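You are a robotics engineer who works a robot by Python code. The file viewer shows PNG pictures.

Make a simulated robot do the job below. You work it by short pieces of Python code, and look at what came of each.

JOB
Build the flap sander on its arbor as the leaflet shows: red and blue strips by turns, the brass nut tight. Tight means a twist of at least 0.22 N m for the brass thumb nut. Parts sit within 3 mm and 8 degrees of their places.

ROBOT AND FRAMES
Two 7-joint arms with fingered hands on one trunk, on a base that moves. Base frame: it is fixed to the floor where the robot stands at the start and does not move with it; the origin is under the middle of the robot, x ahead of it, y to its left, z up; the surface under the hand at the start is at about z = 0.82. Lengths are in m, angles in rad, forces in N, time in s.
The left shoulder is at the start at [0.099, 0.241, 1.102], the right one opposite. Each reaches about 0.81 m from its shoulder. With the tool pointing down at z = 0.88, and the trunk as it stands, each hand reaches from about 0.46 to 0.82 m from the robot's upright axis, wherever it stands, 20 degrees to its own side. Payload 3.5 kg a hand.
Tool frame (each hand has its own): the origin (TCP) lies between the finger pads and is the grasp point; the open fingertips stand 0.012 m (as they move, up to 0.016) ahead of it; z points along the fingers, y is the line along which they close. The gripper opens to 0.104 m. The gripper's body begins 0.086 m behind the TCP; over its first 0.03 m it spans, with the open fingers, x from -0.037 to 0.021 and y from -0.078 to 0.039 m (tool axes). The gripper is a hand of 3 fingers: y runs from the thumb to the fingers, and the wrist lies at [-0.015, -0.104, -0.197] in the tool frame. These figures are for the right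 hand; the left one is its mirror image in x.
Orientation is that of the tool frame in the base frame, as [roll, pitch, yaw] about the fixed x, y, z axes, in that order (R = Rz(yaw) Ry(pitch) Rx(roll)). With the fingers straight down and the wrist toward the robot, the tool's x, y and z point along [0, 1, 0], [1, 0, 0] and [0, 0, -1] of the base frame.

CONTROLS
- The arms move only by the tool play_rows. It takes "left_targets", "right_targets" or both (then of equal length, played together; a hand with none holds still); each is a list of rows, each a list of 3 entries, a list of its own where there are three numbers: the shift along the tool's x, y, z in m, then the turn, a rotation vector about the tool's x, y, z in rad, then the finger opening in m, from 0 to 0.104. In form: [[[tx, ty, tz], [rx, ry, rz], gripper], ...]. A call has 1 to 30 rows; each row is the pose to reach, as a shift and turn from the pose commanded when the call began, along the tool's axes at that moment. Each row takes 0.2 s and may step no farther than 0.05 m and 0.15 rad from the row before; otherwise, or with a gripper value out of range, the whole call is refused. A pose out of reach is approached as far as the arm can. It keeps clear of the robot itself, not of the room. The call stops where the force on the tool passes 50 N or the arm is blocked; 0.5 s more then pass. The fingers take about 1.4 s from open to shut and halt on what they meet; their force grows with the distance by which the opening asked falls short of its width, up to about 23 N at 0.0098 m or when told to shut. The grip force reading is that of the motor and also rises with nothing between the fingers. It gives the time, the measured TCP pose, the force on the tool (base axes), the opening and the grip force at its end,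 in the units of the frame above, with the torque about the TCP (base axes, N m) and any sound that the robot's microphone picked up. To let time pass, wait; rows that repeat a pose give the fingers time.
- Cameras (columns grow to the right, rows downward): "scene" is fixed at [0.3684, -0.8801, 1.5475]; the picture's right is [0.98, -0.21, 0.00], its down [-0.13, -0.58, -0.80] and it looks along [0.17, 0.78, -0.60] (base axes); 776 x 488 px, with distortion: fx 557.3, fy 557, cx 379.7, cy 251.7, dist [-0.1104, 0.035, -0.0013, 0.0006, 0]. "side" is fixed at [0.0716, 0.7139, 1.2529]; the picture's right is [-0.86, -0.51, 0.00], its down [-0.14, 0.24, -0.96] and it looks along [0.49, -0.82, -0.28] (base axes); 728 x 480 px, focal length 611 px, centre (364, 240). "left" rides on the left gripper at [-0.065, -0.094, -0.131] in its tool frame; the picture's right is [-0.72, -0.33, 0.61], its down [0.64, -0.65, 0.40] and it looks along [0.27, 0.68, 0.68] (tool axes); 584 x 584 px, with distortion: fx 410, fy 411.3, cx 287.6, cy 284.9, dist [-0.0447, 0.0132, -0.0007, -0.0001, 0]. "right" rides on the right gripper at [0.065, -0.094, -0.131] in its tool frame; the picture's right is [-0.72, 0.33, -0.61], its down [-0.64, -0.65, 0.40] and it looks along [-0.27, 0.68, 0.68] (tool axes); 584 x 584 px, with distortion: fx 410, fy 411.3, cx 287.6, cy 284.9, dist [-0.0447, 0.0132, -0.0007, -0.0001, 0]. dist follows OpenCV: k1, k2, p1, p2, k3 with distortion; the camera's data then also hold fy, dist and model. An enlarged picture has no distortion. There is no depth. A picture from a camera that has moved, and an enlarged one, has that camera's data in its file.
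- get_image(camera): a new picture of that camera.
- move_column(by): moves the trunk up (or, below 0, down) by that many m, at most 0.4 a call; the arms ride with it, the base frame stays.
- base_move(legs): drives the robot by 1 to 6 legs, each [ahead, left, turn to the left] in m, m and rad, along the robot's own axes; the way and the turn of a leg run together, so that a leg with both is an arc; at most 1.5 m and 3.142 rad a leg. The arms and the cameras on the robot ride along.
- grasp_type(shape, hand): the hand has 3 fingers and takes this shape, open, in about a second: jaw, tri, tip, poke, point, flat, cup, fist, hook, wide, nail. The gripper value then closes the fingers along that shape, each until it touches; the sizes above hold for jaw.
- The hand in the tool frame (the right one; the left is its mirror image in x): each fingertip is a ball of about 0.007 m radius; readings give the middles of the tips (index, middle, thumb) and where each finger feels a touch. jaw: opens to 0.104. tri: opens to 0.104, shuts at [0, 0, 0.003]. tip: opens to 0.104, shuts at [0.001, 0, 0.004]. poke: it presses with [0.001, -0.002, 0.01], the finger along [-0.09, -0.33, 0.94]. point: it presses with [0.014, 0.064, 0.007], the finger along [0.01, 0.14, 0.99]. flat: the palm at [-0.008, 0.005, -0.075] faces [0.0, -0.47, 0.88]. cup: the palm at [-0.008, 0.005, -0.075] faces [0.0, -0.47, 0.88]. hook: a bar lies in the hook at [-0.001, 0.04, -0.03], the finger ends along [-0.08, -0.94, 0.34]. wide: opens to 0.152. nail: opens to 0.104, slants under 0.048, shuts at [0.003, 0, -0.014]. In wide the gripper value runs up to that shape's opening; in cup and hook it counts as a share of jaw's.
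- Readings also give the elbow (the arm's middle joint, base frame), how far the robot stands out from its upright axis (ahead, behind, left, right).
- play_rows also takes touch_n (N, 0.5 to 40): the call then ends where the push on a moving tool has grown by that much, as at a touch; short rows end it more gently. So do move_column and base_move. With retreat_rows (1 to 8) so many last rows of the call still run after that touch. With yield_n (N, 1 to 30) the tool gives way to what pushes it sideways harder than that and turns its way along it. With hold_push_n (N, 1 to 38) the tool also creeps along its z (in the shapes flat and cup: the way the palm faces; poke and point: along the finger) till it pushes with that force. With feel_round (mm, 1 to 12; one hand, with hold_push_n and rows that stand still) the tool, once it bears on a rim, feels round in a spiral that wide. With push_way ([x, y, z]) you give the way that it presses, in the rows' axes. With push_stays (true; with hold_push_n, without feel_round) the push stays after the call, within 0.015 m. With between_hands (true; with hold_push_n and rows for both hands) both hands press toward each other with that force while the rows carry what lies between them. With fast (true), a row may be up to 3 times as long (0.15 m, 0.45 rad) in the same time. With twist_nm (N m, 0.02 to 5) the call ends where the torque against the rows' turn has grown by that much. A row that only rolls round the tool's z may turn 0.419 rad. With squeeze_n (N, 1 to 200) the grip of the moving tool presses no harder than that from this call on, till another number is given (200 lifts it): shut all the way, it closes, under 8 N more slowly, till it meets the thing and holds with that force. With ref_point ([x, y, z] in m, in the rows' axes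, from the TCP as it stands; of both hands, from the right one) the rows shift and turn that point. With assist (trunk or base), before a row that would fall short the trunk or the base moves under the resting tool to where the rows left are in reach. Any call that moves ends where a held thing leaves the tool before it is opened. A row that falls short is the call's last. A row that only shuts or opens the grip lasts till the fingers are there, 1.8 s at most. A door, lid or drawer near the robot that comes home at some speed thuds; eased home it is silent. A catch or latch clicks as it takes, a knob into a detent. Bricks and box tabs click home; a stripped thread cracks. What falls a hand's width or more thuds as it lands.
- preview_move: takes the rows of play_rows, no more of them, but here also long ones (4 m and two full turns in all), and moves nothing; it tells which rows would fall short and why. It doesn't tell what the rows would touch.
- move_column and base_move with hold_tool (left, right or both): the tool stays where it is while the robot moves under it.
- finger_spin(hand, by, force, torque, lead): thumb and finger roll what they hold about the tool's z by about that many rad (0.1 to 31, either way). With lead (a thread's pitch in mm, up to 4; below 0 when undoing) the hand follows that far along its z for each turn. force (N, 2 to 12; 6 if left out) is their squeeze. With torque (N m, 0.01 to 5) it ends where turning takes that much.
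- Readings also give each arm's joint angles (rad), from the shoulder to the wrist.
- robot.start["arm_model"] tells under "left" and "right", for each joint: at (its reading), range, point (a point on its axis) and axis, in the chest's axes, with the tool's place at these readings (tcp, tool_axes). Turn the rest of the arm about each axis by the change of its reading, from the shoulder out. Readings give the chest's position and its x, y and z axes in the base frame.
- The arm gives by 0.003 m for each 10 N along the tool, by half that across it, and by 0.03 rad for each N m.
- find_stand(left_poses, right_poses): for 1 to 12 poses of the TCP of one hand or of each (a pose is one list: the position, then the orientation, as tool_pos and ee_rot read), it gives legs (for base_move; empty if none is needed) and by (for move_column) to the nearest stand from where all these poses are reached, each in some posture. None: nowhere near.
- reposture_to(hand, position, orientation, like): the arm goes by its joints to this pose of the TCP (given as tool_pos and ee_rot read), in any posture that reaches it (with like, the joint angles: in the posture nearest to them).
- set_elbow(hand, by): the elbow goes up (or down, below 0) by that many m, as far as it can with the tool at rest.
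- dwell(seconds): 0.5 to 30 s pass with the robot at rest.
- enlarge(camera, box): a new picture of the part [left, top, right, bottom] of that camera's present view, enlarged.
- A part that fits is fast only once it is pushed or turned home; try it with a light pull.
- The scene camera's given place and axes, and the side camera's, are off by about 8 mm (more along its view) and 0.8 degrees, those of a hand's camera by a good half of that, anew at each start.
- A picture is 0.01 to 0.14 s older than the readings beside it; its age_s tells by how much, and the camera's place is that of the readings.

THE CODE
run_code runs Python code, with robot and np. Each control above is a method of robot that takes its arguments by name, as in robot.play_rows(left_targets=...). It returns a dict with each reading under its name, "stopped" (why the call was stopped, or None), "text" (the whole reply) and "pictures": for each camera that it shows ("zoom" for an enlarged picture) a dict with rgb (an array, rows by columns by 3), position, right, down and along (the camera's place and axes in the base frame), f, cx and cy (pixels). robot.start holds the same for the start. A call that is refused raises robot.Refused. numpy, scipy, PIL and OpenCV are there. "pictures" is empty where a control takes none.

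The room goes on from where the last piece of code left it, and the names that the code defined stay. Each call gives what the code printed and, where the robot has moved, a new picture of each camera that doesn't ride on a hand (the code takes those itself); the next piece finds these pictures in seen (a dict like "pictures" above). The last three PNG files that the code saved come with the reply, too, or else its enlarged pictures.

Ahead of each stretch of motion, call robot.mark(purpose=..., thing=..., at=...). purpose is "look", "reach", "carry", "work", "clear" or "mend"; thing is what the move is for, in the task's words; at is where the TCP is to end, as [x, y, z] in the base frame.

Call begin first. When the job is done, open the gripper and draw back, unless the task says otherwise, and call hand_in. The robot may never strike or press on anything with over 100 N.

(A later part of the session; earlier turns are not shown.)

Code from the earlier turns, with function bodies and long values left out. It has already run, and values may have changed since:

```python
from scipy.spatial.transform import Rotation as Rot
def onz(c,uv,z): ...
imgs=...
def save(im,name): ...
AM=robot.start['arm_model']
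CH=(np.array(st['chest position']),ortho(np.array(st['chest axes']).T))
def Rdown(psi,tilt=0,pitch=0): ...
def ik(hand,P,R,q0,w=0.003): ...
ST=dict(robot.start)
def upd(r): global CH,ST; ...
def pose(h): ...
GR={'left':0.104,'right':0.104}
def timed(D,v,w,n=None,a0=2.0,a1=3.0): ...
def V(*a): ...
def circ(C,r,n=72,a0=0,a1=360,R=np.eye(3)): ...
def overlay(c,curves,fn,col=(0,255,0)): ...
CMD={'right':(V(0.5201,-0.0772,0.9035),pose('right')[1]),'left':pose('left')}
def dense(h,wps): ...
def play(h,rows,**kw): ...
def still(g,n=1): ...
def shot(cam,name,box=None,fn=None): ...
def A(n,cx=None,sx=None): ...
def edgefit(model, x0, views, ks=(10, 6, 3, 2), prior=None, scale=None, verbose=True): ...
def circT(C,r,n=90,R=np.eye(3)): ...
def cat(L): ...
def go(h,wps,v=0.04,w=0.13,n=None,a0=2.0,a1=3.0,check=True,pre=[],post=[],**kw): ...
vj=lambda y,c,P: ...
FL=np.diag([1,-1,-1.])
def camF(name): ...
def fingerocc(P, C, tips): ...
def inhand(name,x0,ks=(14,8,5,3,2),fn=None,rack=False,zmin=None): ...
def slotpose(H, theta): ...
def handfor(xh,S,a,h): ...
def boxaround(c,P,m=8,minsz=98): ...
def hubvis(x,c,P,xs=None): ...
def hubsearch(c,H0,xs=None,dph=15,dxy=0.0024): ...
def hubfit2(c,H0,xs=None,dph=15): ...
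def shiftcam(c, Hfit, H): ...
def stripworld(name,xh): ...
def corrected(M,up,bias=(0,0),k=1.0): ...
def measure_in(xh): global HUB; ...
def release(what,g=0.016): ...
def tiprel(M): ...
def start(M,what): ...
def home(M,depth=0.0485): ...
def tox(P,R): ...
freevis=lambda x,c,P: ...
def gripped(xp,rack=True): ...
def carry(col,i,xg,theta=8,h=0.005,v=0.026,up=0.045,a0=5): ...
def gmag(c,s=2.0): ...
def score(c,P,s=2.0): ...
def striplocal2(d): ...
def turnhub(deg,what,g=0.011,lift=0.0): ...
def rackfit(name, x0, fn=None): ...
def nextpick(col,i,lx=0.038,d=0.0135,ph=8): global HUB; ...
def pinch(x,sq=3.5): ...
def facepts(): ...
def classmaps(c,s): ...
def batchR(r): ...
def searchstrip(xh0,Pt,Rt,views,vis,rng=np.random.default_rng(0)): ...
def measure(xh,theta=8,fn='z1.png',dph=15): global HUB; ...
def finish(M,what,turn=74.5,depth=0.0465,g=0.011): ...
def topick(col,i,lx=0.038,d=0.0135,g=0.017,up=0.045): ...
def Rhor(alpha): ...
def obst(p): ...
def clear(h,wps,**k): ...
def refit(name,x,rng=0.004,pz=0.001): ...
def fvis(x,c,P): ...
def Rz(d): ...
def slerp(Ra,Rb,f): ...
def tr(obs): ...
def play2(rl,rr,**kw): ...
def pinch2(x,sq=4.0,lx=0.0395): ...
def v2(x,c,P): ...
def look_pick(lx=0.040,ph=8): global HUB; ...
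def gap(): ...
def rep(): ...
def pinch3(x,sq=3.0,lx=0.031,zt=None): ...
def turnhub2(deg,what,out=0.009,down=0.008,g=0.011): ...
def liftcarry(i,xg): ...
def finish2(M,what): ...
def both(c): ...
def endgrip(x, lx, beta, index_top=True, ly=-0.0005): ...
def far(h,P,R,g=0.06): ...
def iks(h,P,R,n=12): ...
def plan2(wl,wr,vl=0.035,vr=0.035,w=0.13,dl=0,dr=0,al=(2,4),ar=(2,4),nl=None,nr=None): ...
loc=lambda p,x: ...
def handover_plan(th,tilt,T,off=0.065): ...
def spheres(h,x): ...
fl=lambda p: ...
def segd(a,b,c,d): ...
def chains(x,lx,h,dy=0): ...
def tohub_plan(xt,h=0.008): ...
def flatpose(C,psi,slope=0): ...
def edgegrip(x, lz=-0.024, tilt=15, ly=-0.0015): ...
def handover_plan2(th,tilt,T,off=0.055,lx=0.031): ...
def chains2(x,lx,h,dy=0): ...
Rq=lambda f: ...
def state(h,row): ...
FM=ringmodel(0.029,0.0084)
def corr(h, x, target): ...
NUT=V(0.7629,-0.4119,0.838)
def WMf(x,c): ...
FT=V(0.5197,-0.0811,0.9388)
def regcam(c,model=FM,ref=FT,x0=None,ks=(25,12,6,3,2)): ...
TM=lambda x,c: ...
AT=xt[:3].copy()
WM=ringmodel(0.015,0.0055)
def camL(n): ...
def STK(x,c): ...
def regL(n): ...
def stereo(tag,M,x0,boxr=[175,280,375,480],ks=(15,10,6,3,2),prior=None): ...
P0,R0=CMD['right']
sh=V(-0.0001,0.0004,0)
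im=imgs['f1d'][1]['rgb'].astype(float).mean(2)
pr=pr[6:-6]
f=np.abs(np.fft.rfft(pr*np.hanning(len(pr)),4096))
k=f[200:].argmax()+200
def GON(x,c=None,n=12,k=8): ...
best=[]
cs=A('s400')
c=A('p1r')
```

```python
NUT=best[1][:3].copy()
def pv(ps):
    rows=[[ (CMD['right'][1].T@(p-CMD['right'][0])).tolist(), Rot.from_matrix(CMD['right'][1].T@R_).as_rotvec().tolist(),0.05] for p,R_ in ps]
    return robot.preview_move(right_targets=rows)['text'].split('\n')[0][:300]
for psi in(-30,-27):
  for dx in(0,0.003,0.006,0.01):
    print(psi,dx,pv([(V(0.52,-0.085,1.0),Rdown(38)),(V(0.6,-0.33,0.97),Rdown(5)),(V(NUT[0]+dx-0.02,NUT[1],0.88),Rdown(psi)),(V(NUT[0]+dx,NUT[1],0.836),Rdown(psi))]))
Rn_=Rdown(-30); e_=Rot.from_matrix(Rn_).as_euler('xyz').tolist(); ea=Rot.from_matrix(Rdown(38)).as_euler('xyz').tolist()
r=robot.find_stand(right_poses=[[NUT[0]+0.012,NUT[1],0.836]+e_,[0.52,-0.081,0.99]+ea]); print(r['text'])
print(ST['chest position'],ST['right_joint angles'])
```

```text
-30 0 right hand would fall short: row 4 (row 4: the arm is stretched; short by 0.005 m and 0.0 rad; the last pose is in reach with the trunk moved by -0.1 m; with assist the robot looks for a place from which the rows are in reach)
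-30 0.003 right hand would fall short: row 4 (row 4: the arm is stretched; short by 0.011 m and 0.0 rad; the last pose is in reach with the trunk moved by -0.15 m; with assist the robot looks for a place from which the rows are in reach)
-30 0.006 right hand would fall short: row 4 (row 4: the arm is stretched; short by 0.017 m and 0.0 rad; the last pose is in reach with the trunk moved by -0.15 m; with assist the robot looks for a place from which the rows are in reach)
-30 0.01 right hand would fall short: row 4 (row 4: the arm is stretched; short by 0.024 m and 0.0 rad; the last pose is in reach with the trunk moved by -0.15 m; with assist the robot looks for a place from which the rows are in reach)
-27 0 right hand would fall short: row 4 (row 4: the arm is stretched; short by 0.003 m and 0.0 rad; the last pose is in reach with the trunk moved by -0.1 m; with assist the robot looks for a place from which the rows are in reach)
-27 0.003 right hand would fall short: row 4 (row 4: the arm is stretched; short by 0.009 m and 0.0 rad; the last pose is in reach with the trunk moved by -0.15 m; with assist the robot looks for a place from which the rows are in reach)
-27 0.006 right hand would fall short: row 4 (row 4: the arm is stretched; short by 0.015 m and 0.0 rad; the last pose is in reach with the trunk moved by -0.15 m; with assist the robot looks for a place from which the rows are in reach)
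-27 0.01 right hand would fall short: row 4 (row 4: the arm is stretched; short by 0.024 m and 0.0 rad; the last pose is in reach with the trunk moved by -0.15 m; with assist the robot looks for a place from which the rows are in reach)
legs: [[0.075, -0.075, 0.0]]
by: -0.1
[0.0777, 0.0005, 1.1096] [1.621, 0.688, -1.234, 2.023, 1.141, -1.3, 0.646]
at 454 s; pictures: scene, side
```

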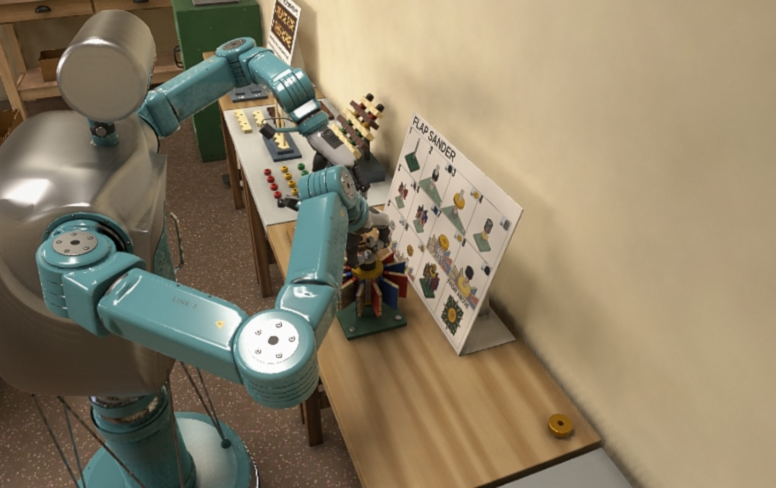

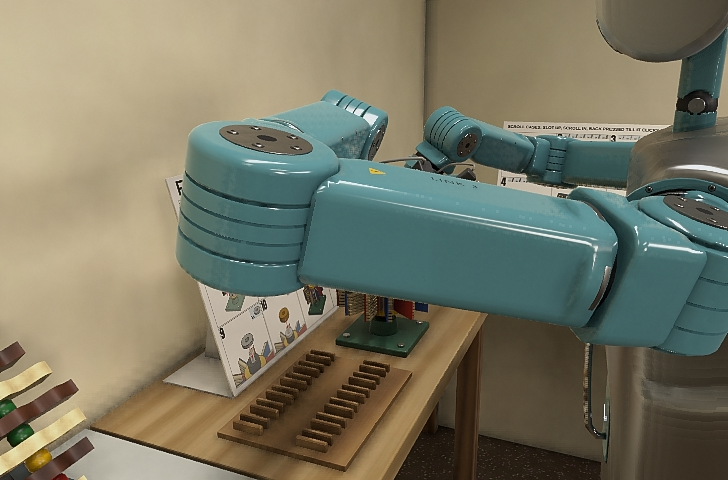

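```python
c=shot('scene','floor',box=[60,330,400,488],fn='a.png'); cs=A('s400')
print('leg feet',onz(cs,np.array([[315,443.],[267,295]]),0.0)); print('base rim',[np.round(onz(cs,np.array([[258,478.],[230,432],[190,410]]),z),3).tolist() for z in(0.05,0.15,0.25)])
print('front edge',onz(cs,np.array([[267,226.],[362,486]]),0.8213))
print(AM['right']['range'])
CH0=CH
for d in([0,0],[0.025,-0.06],[0.03,-0.04],[0.02,-0.08]):
    CH=(CH0[0]+V(d[0],d[1],0),CH0[1])
    for nm,P,R in(('nut',V(NUT[0],NUT[1],0.837),Rdown(-30)),('arb',V(0.52,-0.081,0.99),Rdown(38)),('arb',V(0.52,-0.081,0.974),Rdown(10))):
        q,e=ik('right',P,R,np.array(ST['right_joint angles'])); print(d,nm,np.round(q,2),round(e,4))
    q,e=ik('left',*CMD['left'],np.array(ST['left_joint angles'])); print('  left',np.round(q,2),round(e,4))
CH=CH0
```

```text
leg feet [[0.4077 0.2271 0.    ]
 [0.2967 1.0115 0.    ]]
base rim [[[0.223, 0.1, 0.05], [0.143, 0.284, 0.05], [0.011, 0.398, 0.05]], [[0.232, 0.035, 0.15], [0.157, 0.207, 0.15], [0.034, 0.313, 0.15]], [[0.241, -0.03, 0.25], [0.172, 0.129, 0.25], [0.057, 0.228, 0.25]]]
front edge [[ 0.3441  0.2709  0.8213]
 [ 0.4398 -0.4428  0.8213]]
[[-1.15192, 2.96706], [-0.40143, 2.56563], [-2.56563, 2.56563], [0.03491, 2.51327], [-2.86234, 2.86234], [-2.00713, 2.00713], [-3.00197, 3.00197]]
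[0, 0] nut [ 1.63  0.35 -1.32  0.25  1.02 -0.89  0.55] 0.0031
[0, 0] arb [ 1.71  0.66 -1.19  1.97  1.26 -1.38  0.62] 0.0
[0, 0] arb [ 1.71  0.56 -1.25  2.04  1.02 -1.64  1.19] 0.0001
  left [ 2.07  0.76 -1.61  2.06  1.44 -1.08  0.66] 0.0
[0.025, -0.06] nut [ 1.57  0.54 -1.34  0.86  0.83 -1.12  0.96] 0.0001
[0.025, -0.06] arb [ 1.74  0.49 -1.22  1.99  1.19 -1.43  0.8 ] 0.0
[0.025, -0.06] arb [ 1.73  0.37 -1.28  2.02  0.99 -1.73  1.34] 0.0001
  left [ 2.08  0.98 -1.6   2.19  1.5  -1.08  0.55] 0.0
[0.03, -0.04] nut [ 1.56  0.58 -1.33  0.88  0.84 -1.11  0.93] 0.0001
[0.03, -0.04] arb [ 1.73  0.56 -1.21  2.04  1.21 -1.43  0.78] 0.0
[0.03, -0.04] arb [ 1.73  0.44 -1.27  2.08  1.   -1.73  1.33] 0.0001
  left [ 2.08  0.93 -1.6   2.21  1.47 -1.09  0.63] 0.0
[0.02, -0.08] nut [ 1.57  0.49 -1.35  0.83  0.82 -1.13  0.98] 0.0001
[0.02, -0.08] arb [ 1.74  0.43 -1.24  1.94  1.17 -1.43  0.81] 0.0
[0.02, -0.08] arb [ 1.74  0.3  -1.29  1.96  0.97 -1.72  1.34] 0.0001
  left [ 2.07  1.04 -1.6   2.18  1.53 -1.08  0.47] 0.0
at 454 s; pictures: a.png
```

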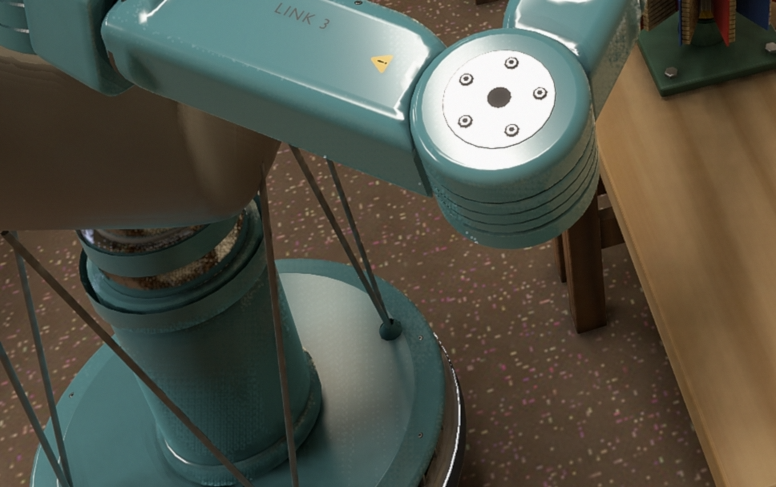

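```python
P0,R0=CMD['right']; GR['right']=0.036
Pa=V(0.69,-0.345,0.905); Ra=Rdown(-30)
wps=[(P0+V(0,0,0.055),R0,0.038),(V(0.53,-0.16,1.005),Rdown(28),0.045),(V(0.60,-0.31,0.96),Rdown(-8),0.08),(Pa,Ra,0.1)]
clear('right',wps); X=timed(dense('right',wps),0.036,0.11,None,4,4); print(np.round(X[:6,:3],3),len(X))
robot.mark(purpose='reach',thing='brass thumb nut',at=[float(a) for a in Pa])
r=go('right',wps,v=0.036,w=0.11,a0=4,a1=4,pre=still(0.036,2))
shot('left','n0lz',box=[300,25,460,185],fn='a.png'); shot('right','n0r',fn='b.png');
```

```text
clearance {'wheel': (np.float64(0.034), 'fingers'), 'arbor': (np.float64(0.014), 'fingers'), 'leaflet': (np.float64(0.056), 'cam'), 'table': (np.float64(0.094), 'fingers')}
[[ 0.521 -0.081  0.955]
 [ 0.521 -0.082  0.968]
 [ 0.522 -0.088  0.988]
 [ 0.525 -0.111  1.005]
 [ 0.53  -0.145  1.004]
 [ 0.54  -0.175  0.998]] 17
right t 459.3 P [ 0.6908 -0.347   0.9025] psi -29.90 z [-0.0027  0.0004 -1.    ] F [0.2, 0.2, -0.1] M [0.0, 0.0, 0.05] w 0.0959 gf 0.2 stop: None
   read-cmd mm [ 0.8 -2.  -2.5] mrad [0.4 2.7 1.8] sound []
at 459 s; pictures: scene, side, a.png, b.png
```

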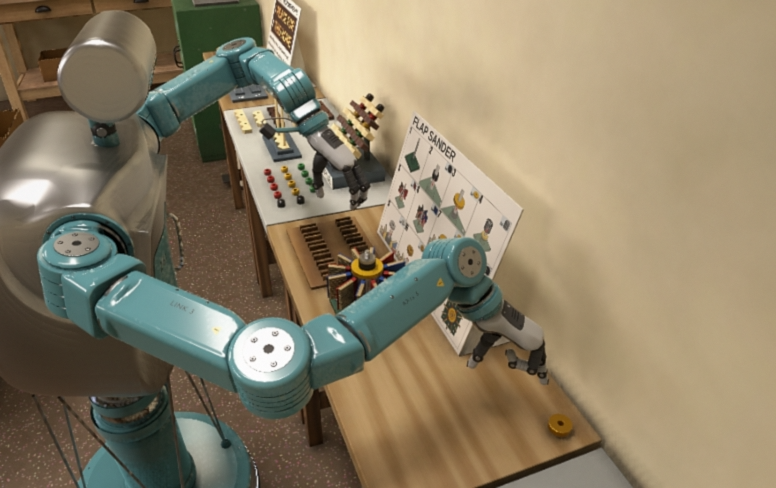

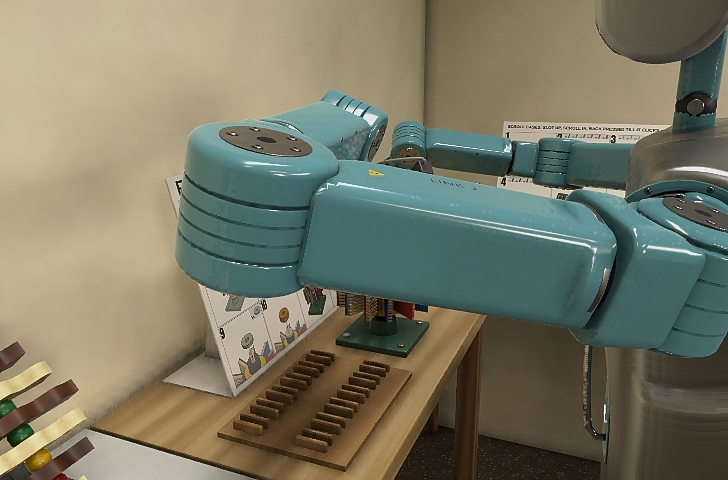

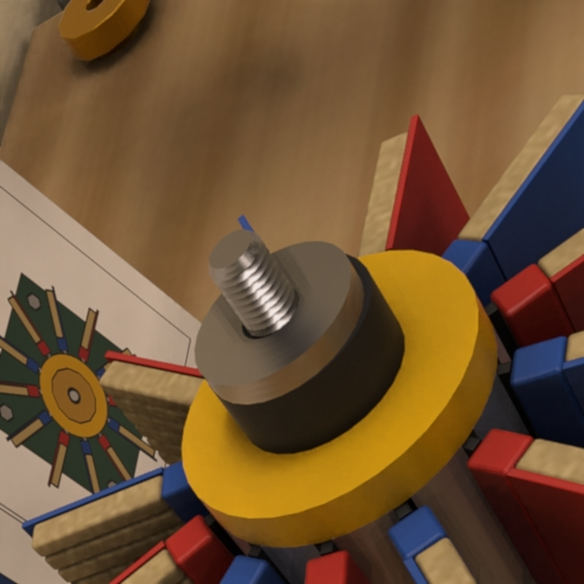

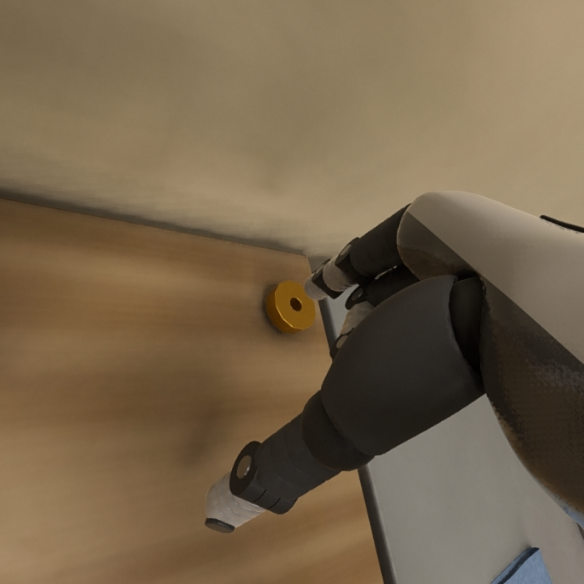

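```python
robot.mark(purpose='reach',thing='brass thumb nut',at=[0.71,-0.415,0.905])
r=upd(robot.grasp_type(shape='tip',hand='right')); print(r['stopped'],ST['right_fingertips']); GR['right']=0.104
b0=np.array(ST['robot x, y, heading']); pr0=pose('right')[0]; pl0=pose('left')[0]
r=upd(robot.base_move(legs=[[0.02,-0.07,0]],hold_tool='left')); print(r['text'])
print(np.array(ST['robot x, y, heading'])-b0,pose('right')[0]-pr0,pose('left')[0]-pl0)
shot('left','n1lz',box=[300,25,460,185],fn='a.png'); shot('right','n1r',fn='b.png');
```

```text
None [[0.0001, 0.0574, 0.0015], [-0.0088, -0.0042, -0.0466], [0.0, -0.0607, 0.0004]]
time_s: 462.5
left_tool_pos: [0.4919, 0.0865, 0.9863]
left_ee_rot: [-3.139, -0.001, 0.837]
left_wrist_force: [0.3, 0.9, -0.2]
left_moment: [-0.02, -0.02, 0.03]
left_width: 0.066
left_gripper_force: 0.2
left_shape: jaw
left_fingertips: [[-0.0057, 0.0397, 0.0035], [0.011, 0.0402, 0.0037], [0.0002, -0.0408, 0.0026]]
left_joint angles: [2.058, 1.019, -1.578, 2.194, 1.511, -1.094, 0.513]
left_elbow: [0.2937, 0.4115, 1.1515]
right_tool_pos: [0.7087, -0.4177, 0.902]
right_ee_rot: [-3.14, 0.002, 1.045]
right_wrist_force: [0.9, 0.4, -0.1]
right_moment: [0.04, 0.01, -0.02]
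right_width: 0.0964
right_gripper_force: 0.0
right_shape: tip
right_fingertips: [[0.0001, 0.0574, 0.0015], [-0.0088, -0.0042, -0.0466], [0.0, -0.0607, 0.0004]]
right_joint angles: [1.611, 0.731, -1.265, 1.29, 0.829, -1.384, 1.063]
right_elbow: [0.3587, -0.4902, 1.0672]
trunk travel left (down, up): [-0.202, 0.552]
robot x, y, heading: [0.0186, -0.0685, -0.004]
stands out: [0.751, 0.24, 0.543, 0.492]
chest position: [0.0992, -0.0695, 1.1081]
chest axes: [[0.9756, -0.0016, -0.2196], [0.0016, 1.0, -0.0002], [0.2196, -0.0002, 0.9756]]
[ 0.0152 -0.0683 -0.006 ] [ 0.0181 -0.0708 -0.0005] [ 0.0004 -0.0005 -0.0002]
at 463 s; pictures: scene, side, a.png, b.png
```

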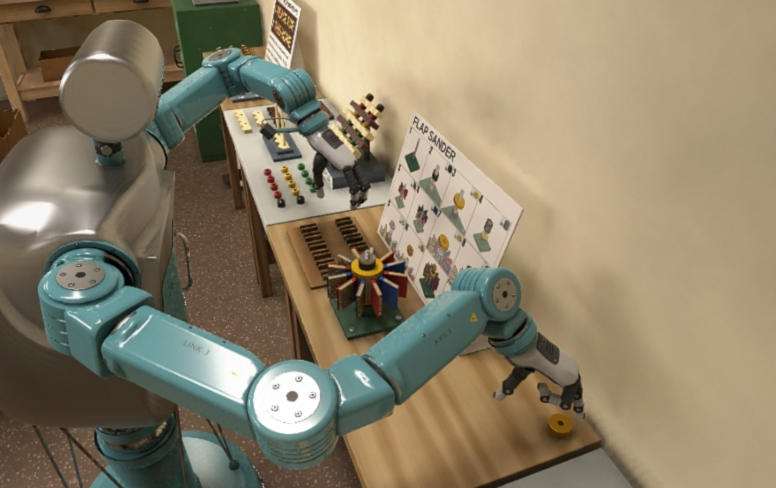

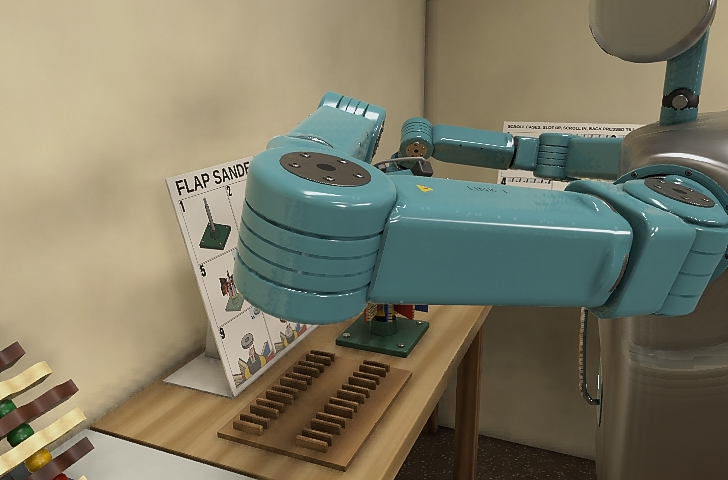

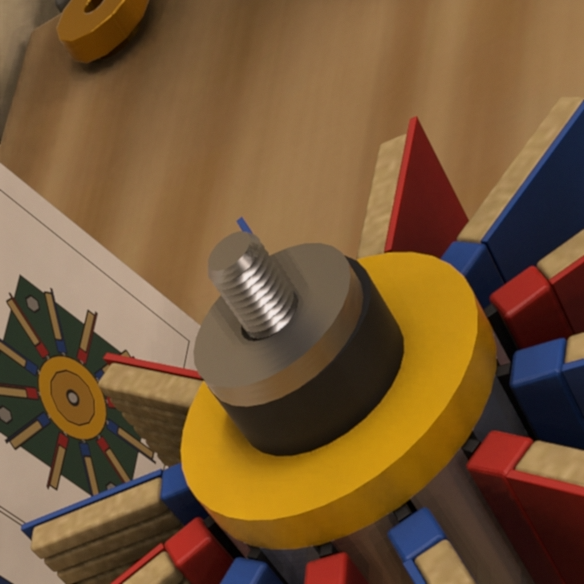

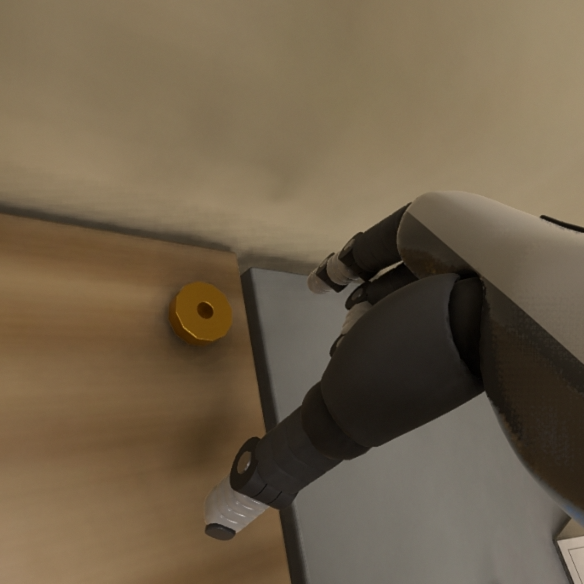

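```python
shot('right','n1rz',box=[150,262,250,362]); c=A('n1rz'); cs=A('nutsc')
xn=edgefit(GON,best[1],[c],ks=(20,10,6,3,2),prior=lambda y:np.r_[y[3:5]/0.001,(y[6]-0.019)/0.00002]); print(np.round(xn,4),np.degrees(xn[5]))
xn2=edgefit(GON,xn,[c],ks=(6,3,2),prior=lambda y:np.r_[y[3:5]/0.001,(y[2]-0.838)/0.00005]); print(np.round(xn2,4),np.degrees(xn2[5]))
overlay(c,[GON(xn)[0]],'b.png')
P,R=pose('right'); CMD['right']=(P+V(-0.0005,0.001,0.002),Rdown(-30.1))
Rg=Rdown(-30+np.degrees(xn[5])); Ph=V(xn[0],xn[1],0.857)+0.0008*Rg[:,1]
robot.mark(purpose='reach',thing='brass thumb nut',at=[float(a) for a in Ph])
r=go('right',[(V(0.725,-0.416,0.893),Rg,0.045),(Ph+V(-0.003,0,0.012),Rg,0.05),(Ph,Rg,0.05)],v=0.012,a0=3,a1=3,touch_n=5); print(ST['right_fingertips'])
shot('right','n2r',fn='a.png'); shot('scene','n2s',box=[480,345,640,475],fn='c.png');
```

```text
fit: n 87 of 126 inl 0.94 med 0.11
[ 0.7616 -0.413   0.8374 -0.     -0.0002 -0.0042  0.019   0.0053] -0.23890218499164426
   fit: n 89 of 126 inl 0.94 med 0.11
[ 0.7613 -0.4127  0.838  -0.     -0.0003 -0.0039  0.0189  0.0053] -0.2234955264408208
right t 468.6 P [ 0.7621 -0.4158  0.8562] psi -30.13 z [-0.0024 -0.0009 -1.    ] F [-0.4, 0.3, 0.1] M [-0.03, 0.02, -0.01] w 0.0498 gf 0.0 stop: None
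   read-cmd mm [-0.2 -2.4 -0.8] mrad [-0.9  2.4  2. ] sound []
[[0.0006, 0.0321, 0.003], [-0.0086, -0.004, -0.0475], [-0.0008, -0.0335, 0.0032]]
at 469 s; pictures: scene, side, b.png, a.png, c.png
```

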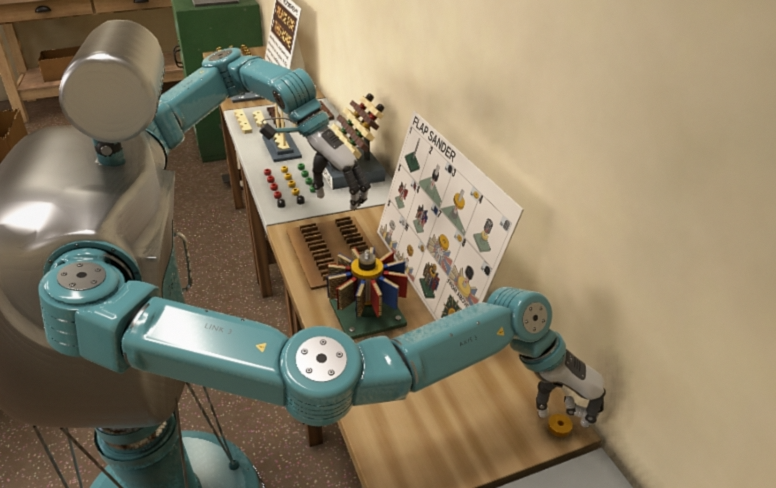

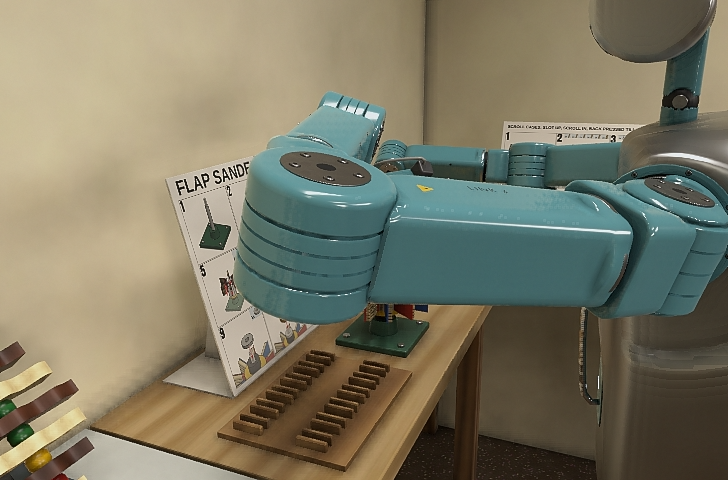

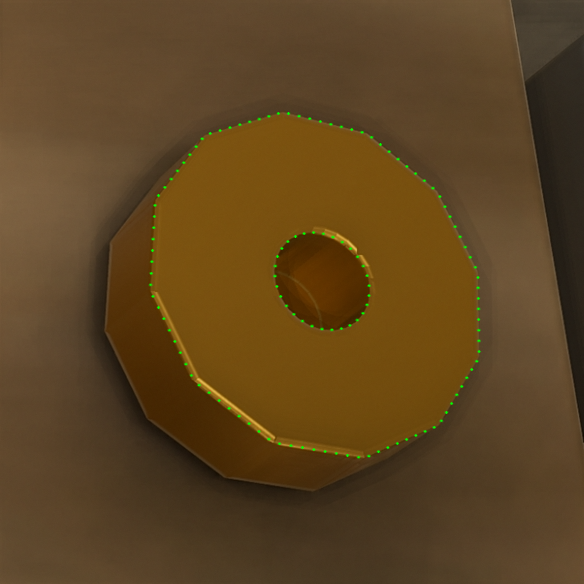

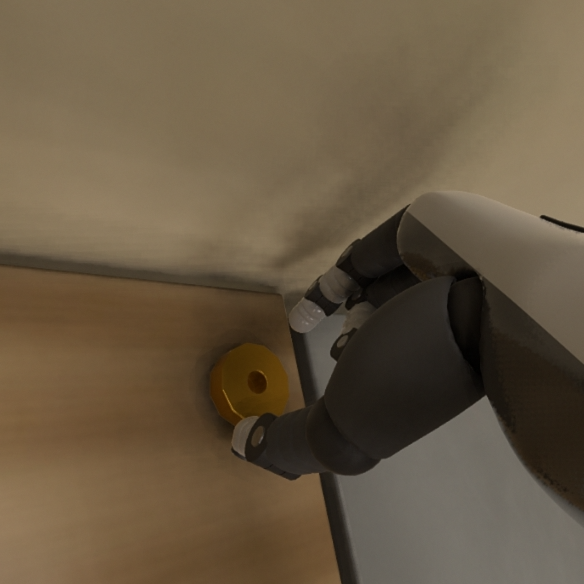

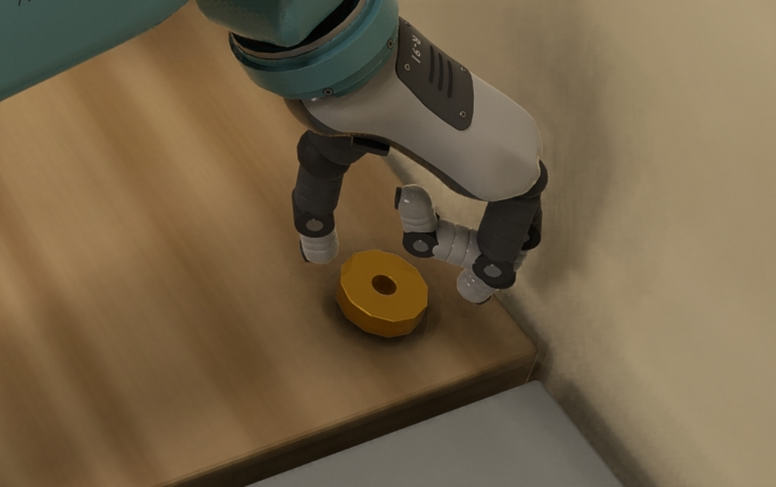

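```python
shot('right','n2rz',box=[190,325,310,445]); c=camF('n2rz'); P,R=pose('right')
NM=lambda x,c=None: GON(np.r_[x[:6],0.019,0.0053])
x0=np.r_[FL@(R.T@(xn[:3]-P)),0,0,0]
yn=edgefit(NM,x0,[c],ks=(25,15,10,6,3,2),prior=lambda y:np.r_[y[3:5]/0.003]); print(np.round(FL@yn[:3],4),yn[3:5],np.degrees(yn[5])); overlay(c,[NM(yn)[0]],'b.png')
d=FL@yn[:3]-V(0,-0.0007,-0.0018); print(d)
P0,R0=CMD['right']; Pg=P0+R0@d
robot.mark(purpose='reach',thing='brass thumb nut',at=[float(a) for a in Pg])
r=go('right',[(Pg+V(0,0,0.012),R0,0.05),(Pg,R0,0.046)],v=0.005,a0=2,a1=2.5,touch_n=4); print(ST['right_fingertips'])
shot('right','n3rz',box=[215,300,365,450]); c=camF('n3rz')
yn=edgefit(NM,np.r_[FL@V(0,-0.0007,-0.0018),0,0,yn[5]],[c],ks=(25,15,10,6,3,2),prior=lambda y:np.r_[y[3:5]/0.003]); print(np.round(FL@yn[:3],4),yn[3:5],np.degrees(yn[5])); overlay(c,[NM(yn)[0]],'a.png'); shot('scene','n3s',box=[500,365,620,465],fn='c.png');
```

```text
fit: n 61 of 126 inl 0.74 med 0.39
[ 0.0007 -0.002   0.0202] [ 0.0005 -0.003 ] -0.13112457522359192
[ 0.0007 -0.0013  0.022 ]
right t 470.4 P [ 0.762  -0.4132  0.8349] psi -30.13 z [-0.0024 -0.0009 -1.    ] F [-0.1, 0.1, 0.0] M [0.0, 0.0, 0.04] w 0.0442 gf 0.0 stop: None
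   read-cmd mm [ 0.5 -1.1 -0.1] mrad [-0.9  2.4  2. ] sound []
[[-0.0011, 0.0301, 0.0041], [-0.0092, -0.0044, -0.0474], [0.0004, -0.0308, 0.0035]]
   fit: n 69 of 126 inl 0.8 med 0.26
[ 0.0003  0.0005 -0.0012] [ 0.0005 -0.0021] -0.3615709286324829
at 470 s; pictures: scene, side, b.png, a.png, c.png
```

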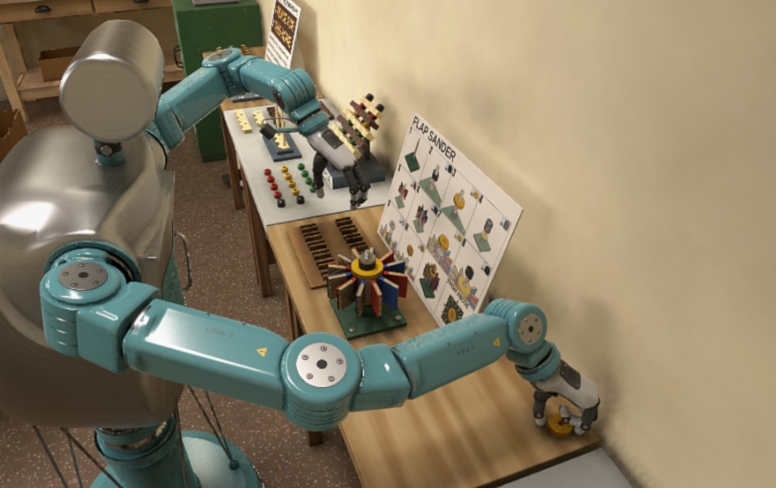

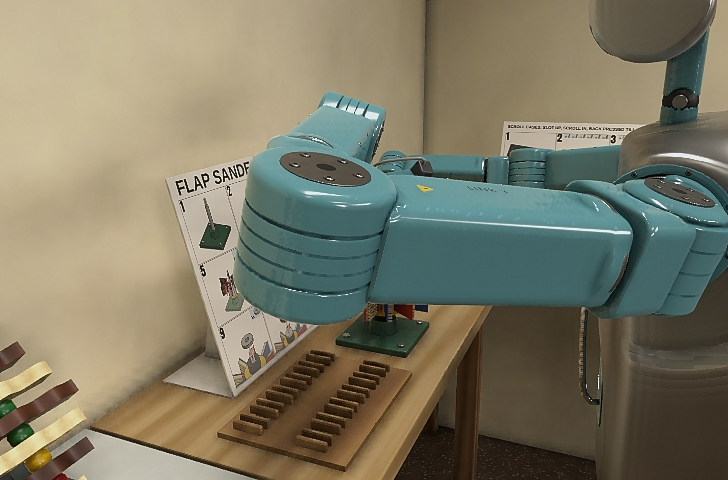

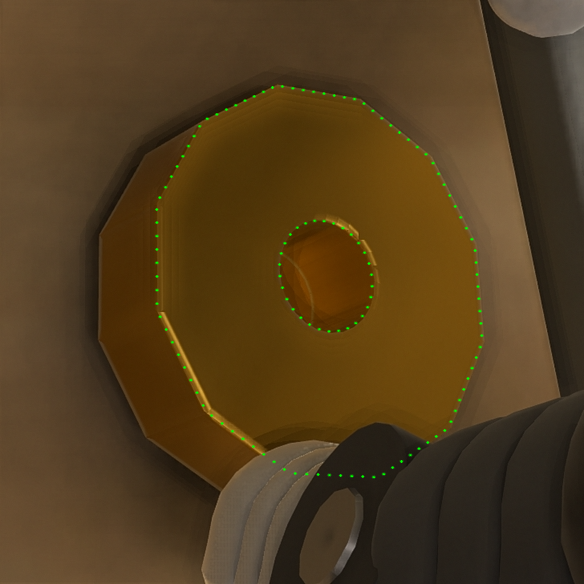

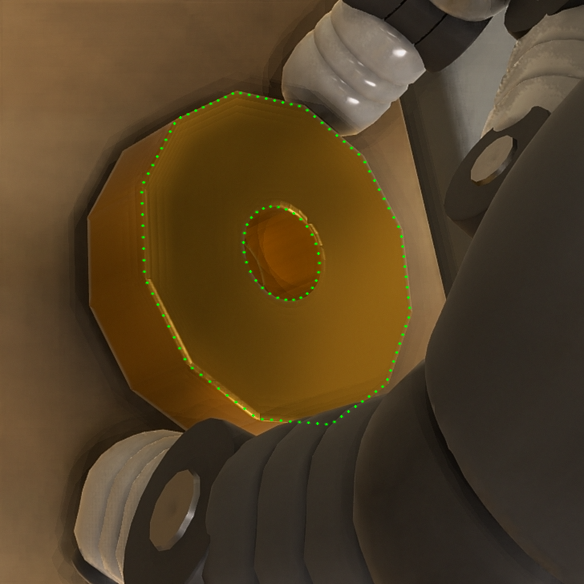

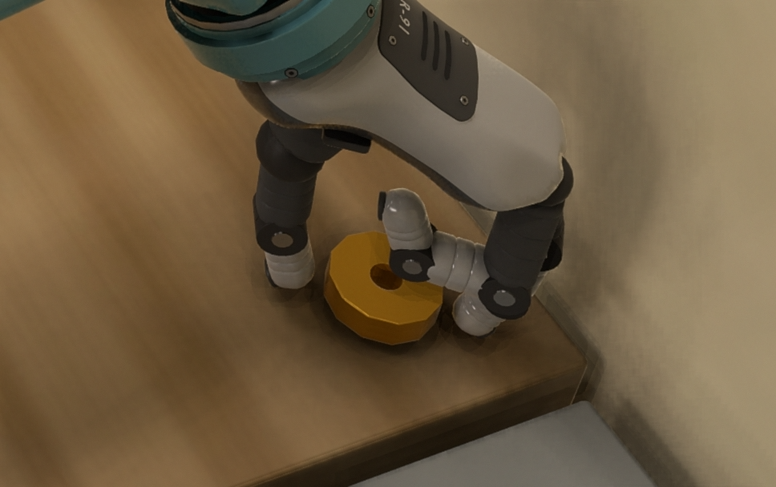

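```python
d=[0,0.0005,0]
r=play('right',[[d,[0,0,0],0.0]]*4,squeeze_n=6); print(ST['right_fingertips'],ST.get('right_touch'))
shot('right','n4rz',box=[215,300,365,450]); c=camF('n4rz'); y4=edgefit(NM,yn,[c],ks=(10,6,3,2)); print(np.round(FL@y4[:3],4),y4[3:5],np.degrees(y4[5]))
t=ST.get('right_touch')
if t and t[0] and t[2]:
    P0,R0=CMD['right']; robot.mark(purpose='carry',thing='brass thumb nut',at=[float(a) for a in P0+V(0,0,0.015)])
    r=play('right',[[[0,0,-z],[0,0,0],0.0] for z in(0.002,0.007,0.012,0.015)]); print(ST['right_fingertips'],ST.get('right_touch'))
    shot('right','n5rz',box=[215,300,365,450]); c=camF('n5rz'); y5=edgefit(NM,y4,[c],ks=(15,10,6,3,2)); print(np.round(FL@y5[:3],4),y5[3:5],np.degrees(y5[5]))
    save(np.hstack([overlay(camF('n4rz'),[NM(y4)[0]],None),overlay(c,[NM(y5)[0]],None)]),'a.png')
shot('scene','n5s',box=[500,365,620,465],fn='c.png');
```

```text
right t 472.1 P [ 0.7627 -0.4137  0.8354] psi -30.13 z [-0.0024 -0.0009 -1.    ] F [0.1, 0.1, 0.1] M [-0.01, 0.01, -0.02] w 0.0323 gf 5.9 stop: None
   read-cmd mm [ 0.7 -1.3  0.4] mrad [-0.9  2.4  2. ] sound []
[[0.0003, 0.0243, 0.0035], [-0.0097, -0.0037, -0.0539], [0.0001, -0.0233, 0.003]] [[0.0003, 0.0189, 0.0042], None, [-0.0005, -0.0184, 0.003]]
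   fit: n 61 of 126 inl 0.92 med 0.2
[ 0.0005  0.0005 -0.0026] [ 0.0091 -0.0181] -1.49977909511875
right t 473.2 P [ 0.7618 -0.4129  0.8485] psi -30.13 z [-0.0024 -0.0009 -1.    ] F [0.8, 0.1, -0.7] M [0.02, 0.01, -0.01] w 0.0326 gf 6.3 stop: None
   read-cmd mm [-0.2 -0.5 -1.5] mrad [-0.9  2.4  2. ] sound []
[[0.0002, 0.023, 0.0038], [-0.0093, -0.0036, -0.0583], [0.0002, -0.024, 0.0033]] [[0.0004, 0.0186, 0.004], None, [0.0002, -0.0175, 0.0034]]
   fit: n 57 of 126 inl 0.93 med 0.17
[ 0.0004  0.0003 -0.0025] [0.0172 0.0107] -0.6518675225176191
at 473 s; pictures: scene, side, a.png, c.png
```

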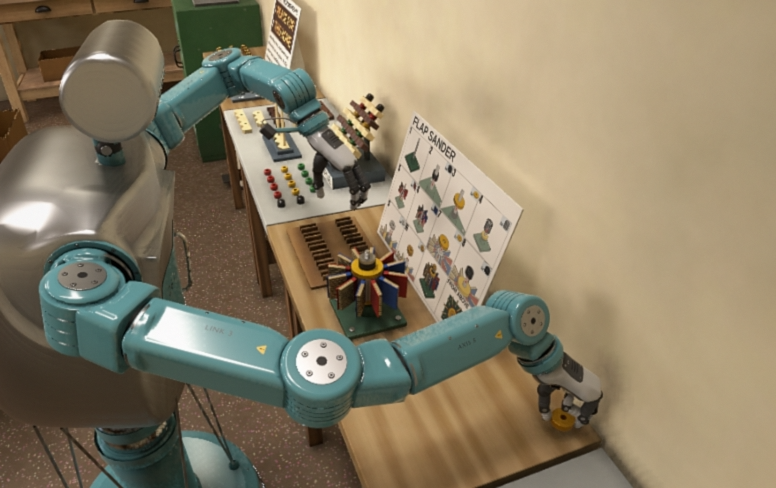

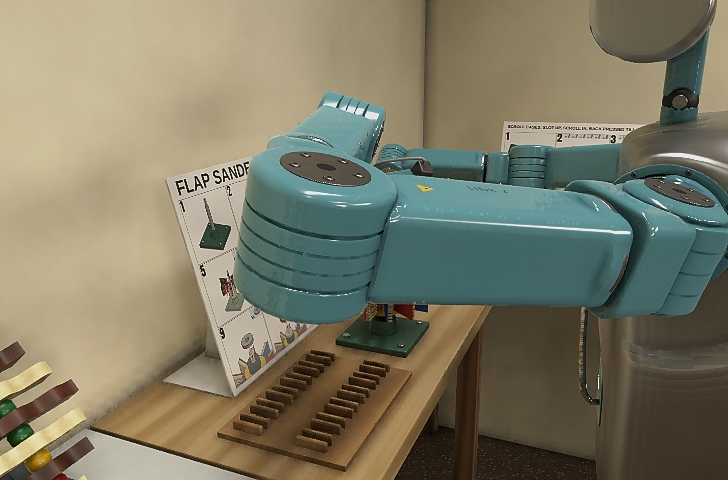

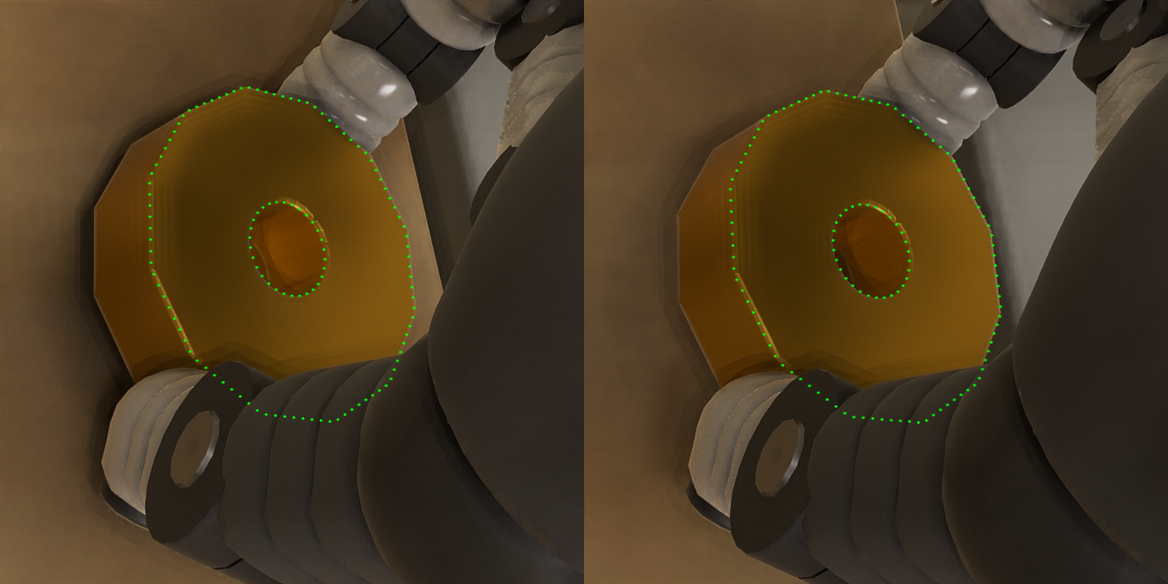

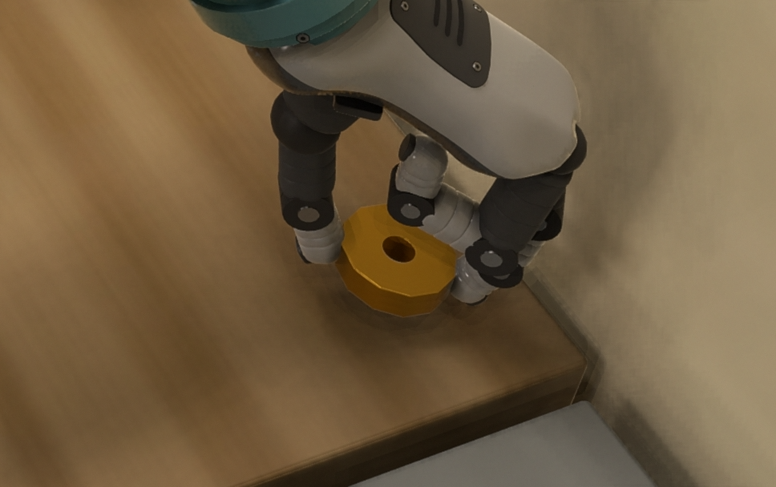

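```python
P0,R0=CMD['right']; Rt=Rdown(45); off=Rt@(FL@y5[:3]); Pt=V(AT[0],AT[1],0.9975)-off+V(0,0.001,0.0005); print(Pt)
wps=[(V(0.70,-0.405,0.885),Rdown(-22),0),(V(0.575,-0.32,0.96),Rdown(12),0),(V(0.525,-0.17,1.008),Rdown(38),0),(Pt,Rt,0)]
clear('right',wps); X=timed(dense('right',wps),0.024,0.07,None,4,5); print(len(X)); print(np.round(X[-7:,:3],3))
print(min(min((round(float(np.linalg.norm(p-q)-r-s),3),n,m) for p,r,n in spheres('right',X[i]) for q,s,m in spheres('left',np.r_[CMD['left'][0],0,0,0,0.06])) for i in range(len(X))))
robot.mark(purpose='carry',thing='brass thumb nut',at=[float(a) for a in Pt])
r=go('right',wps,v=0.024,w=0.07,a0=4,a1=5); print(ST['right_fingertips'],ST.get('right_touch'))
shot('right','n6z',box=[215,300,365,450]); c=camF('n6z'); y6=edgefit(NM,y5,[c],ks=(20,10,6,3,2)); print(np.round(FL@y6[:3],4),y6[3:5],np.degrees(y6[5]))
shot('right','n6rz',box=[145,290,365,510]); shot('left','n6lz',box=[300,25,460,185])
save(np.hstack([imgs['n6lz'][1]['rgb'],imgs['n6rz'][1]['rgb']]),'a.png')
```

```text
[ 0.5202 -0.0809  0.9955]
   clearance {'wheel': (np.float64(0.076), 'fingers'), 'arbor': (np.float64(0.041), 'fingers'), 'leaflet': (np.float64(0.064), 'cam'), 'table': (np.float64(0.04), 'fingers')}
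26
[[ 0.529 -0.163  0.999]
 [ 0.526 -0.14   1.   ]
 [ 0.523 -0.119  0.999]
 [ 0.522 -0.102  0.998]
 [ 0.521 -0.09   0.997]
 [ 0.52  -0.083  0.996]
 [ 0.52  -0.081  0.996]]
(0.073, 'fingers', 'fingers')
right t 478.9 P [ 0.5214 -0.0841  0.9949] psi 45.10 z [-0.0047 -0.0004 -1.    ] F [0.2, 0.3, -1.3] M [0.01, 0.02, 0.0] w 0.0316 gf 5.8 stop: None
   read-cmd mm [ 1.2 -3.2 -0.6] mrad [-0.4  4.7  1.8] sound []
[[0.0002, 0.023, 0.0038], [-0.0093, -0.0036, -0.0583], [0.0002, -0.024, 0.0033]] [[-0.0002, 0.0193, 0.0044], None, [0.0005, -0.0179, 0.0029]]
   fit: n 53 of 126 inl 0.92 med 0.18
[-0.0003  0.0011 -0.0013] [0.0283 0.0166] -0.482915392354244
at 479 s; pictures: scene, side, a.png
```

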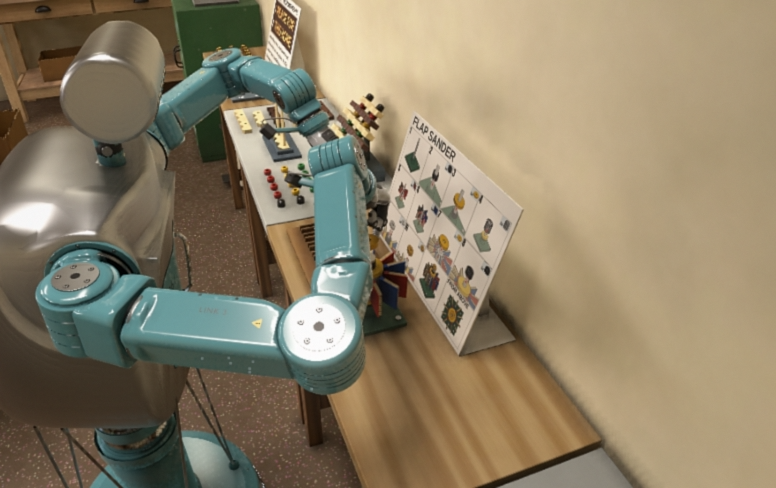

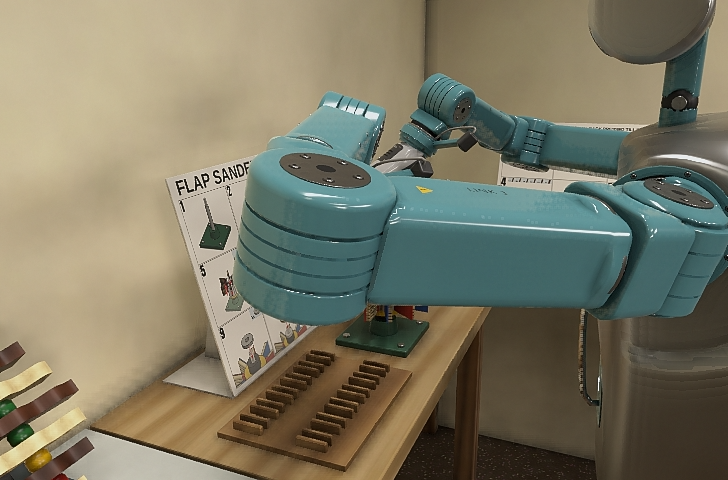

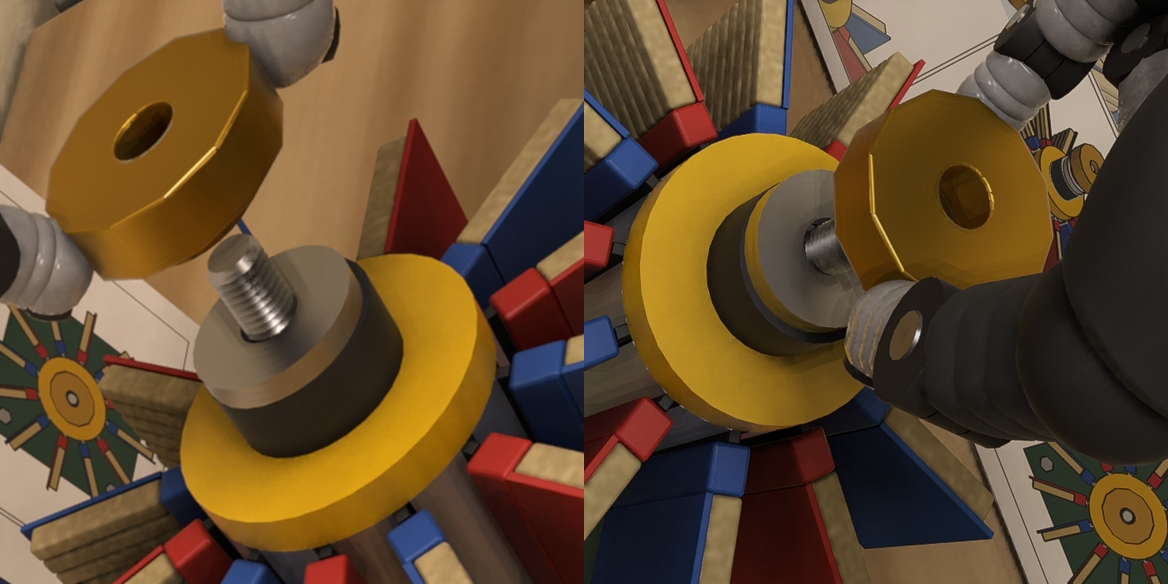

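```python
c0=camL('n0lz'); x=edgefit(FM,np.r_[FT,0,0],[c0],ks=(5,3,2),prior=lambda y:np.r_[y[3:5]/0.001,(y[2]-FT[2])/0.00005]); c0['position']=c0['position']+FT-x[:3]; print(x)
WT=edgefit(WM,np.r_[0.5198,-0.0808,0.9578,0,0],[c0],ks=(10,6,3,2),prior=lambda y:np.r_[y[3:5]/0.001,(y[2]-0.9578)/0.00005])[:3]; print(WT)
print(edgefit(TM,np.r_[AT,0.004],[c0],ks=(4,3,2),prior=lambda y:np.r_[(y[3]-0.004)/0.00003,(y[2]-AT[2])/0.00005]))
def STK(x,c):
    d=x[:3]-FT; I=np.eye(3)
    return cat([circT(FT+d,0.029,90,I),circT(WT+d,0.015,60,I)])
def regL(n):
    c=camL(n); x=edgefit(STK,np.r_[FT,0,0],[c],ks=(10,5,3,2),prior=lambda y:np.r_[y[3:5]/0.001,(y[2]-FT[2])/0.001]); print('   left ref',np.round(1000*(x[:3]-FT),2)); c['position']=c['position']+FT-x[:3]; return c
cl=regL('n6lz'); cr=regcam(A('n6rz'),STK,ks=(15,10,6,3,2))
print('tip',edgefit(TM,np.r_[AT,0.004],[cl],ks=(4,3,2),prior=lambda y:np.r_[(y[3]-0.004)/0.00003,(y[2]-AT[2])/0.00005]))
P,R=pose('right'); x0=np.r_[P+R@(FL@y6[:3]),0,0,np.radians(45)]
xr=edgefit(NM,x0,[cr],ks=(15,10,6,3,2)); xs=edgefit(NM,xr,[cl,cr],ks=(15,10,6,3,2)); print(xr,xs,AT,sep='\n')
def lowrim(x,h=0.011):
    R=Rot.from_rotvec([x[3],x[4],0]).as_matrix(); return NM(x)[0][:96]-h*R[:,2]
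a=overlay(cl,[NM(xs)[0],lowrim(xs),STK(np.r_[FT,0,0],cl)[0],circ(AT,0.004,24)],None); b=overlay(cr,[NM(xs)[0],lowrim(xs),STK(np.r_[FT,0,0],cr)[0]],None); save(np.hstack([a,b]),'a.png')
```

```text
fit: n 55 of 135 inl 0.98 med 0.11
[ 0.5197 -0.0811  0.9388 -0.0001 -0.    ]
   fit: n 70 of 135 inl 0.99 med 0.22
[ 0.52   -0.0807  0.9578]
   fit: n 22 of 40 inl 1.0 med 0.11
[ 0.52   -0.0814  0.9724  0.004 ]
   fit: n 99 of 150 inl 0.98 med 0.16
   left ref [-1.46  0.3  -0.6 ]
   fit: n 80 of 150 inl 0.99 med 0.15
   ref seen at [ 0.2  0.2 -0.3]
   fit: n 25 of 40 inl 0.92 med 0.35
tip [ 0.52   -0.0815  0.9724  0.004 ]
   fit: n 61 of 126 inl 0.93 med 0.14
   fit: n 137 of 252 inl 0.92 med 0.29
[ 0.5221 -0.0826  0.9974 -0.0372  0.0116  0.7806]
[ 0.5218 -0.0829  0.9978 -0.0118  0.019   0.7759]
[ 0.5201 -0.0814  0.9724]
at 479 s; pictures: a.png
```

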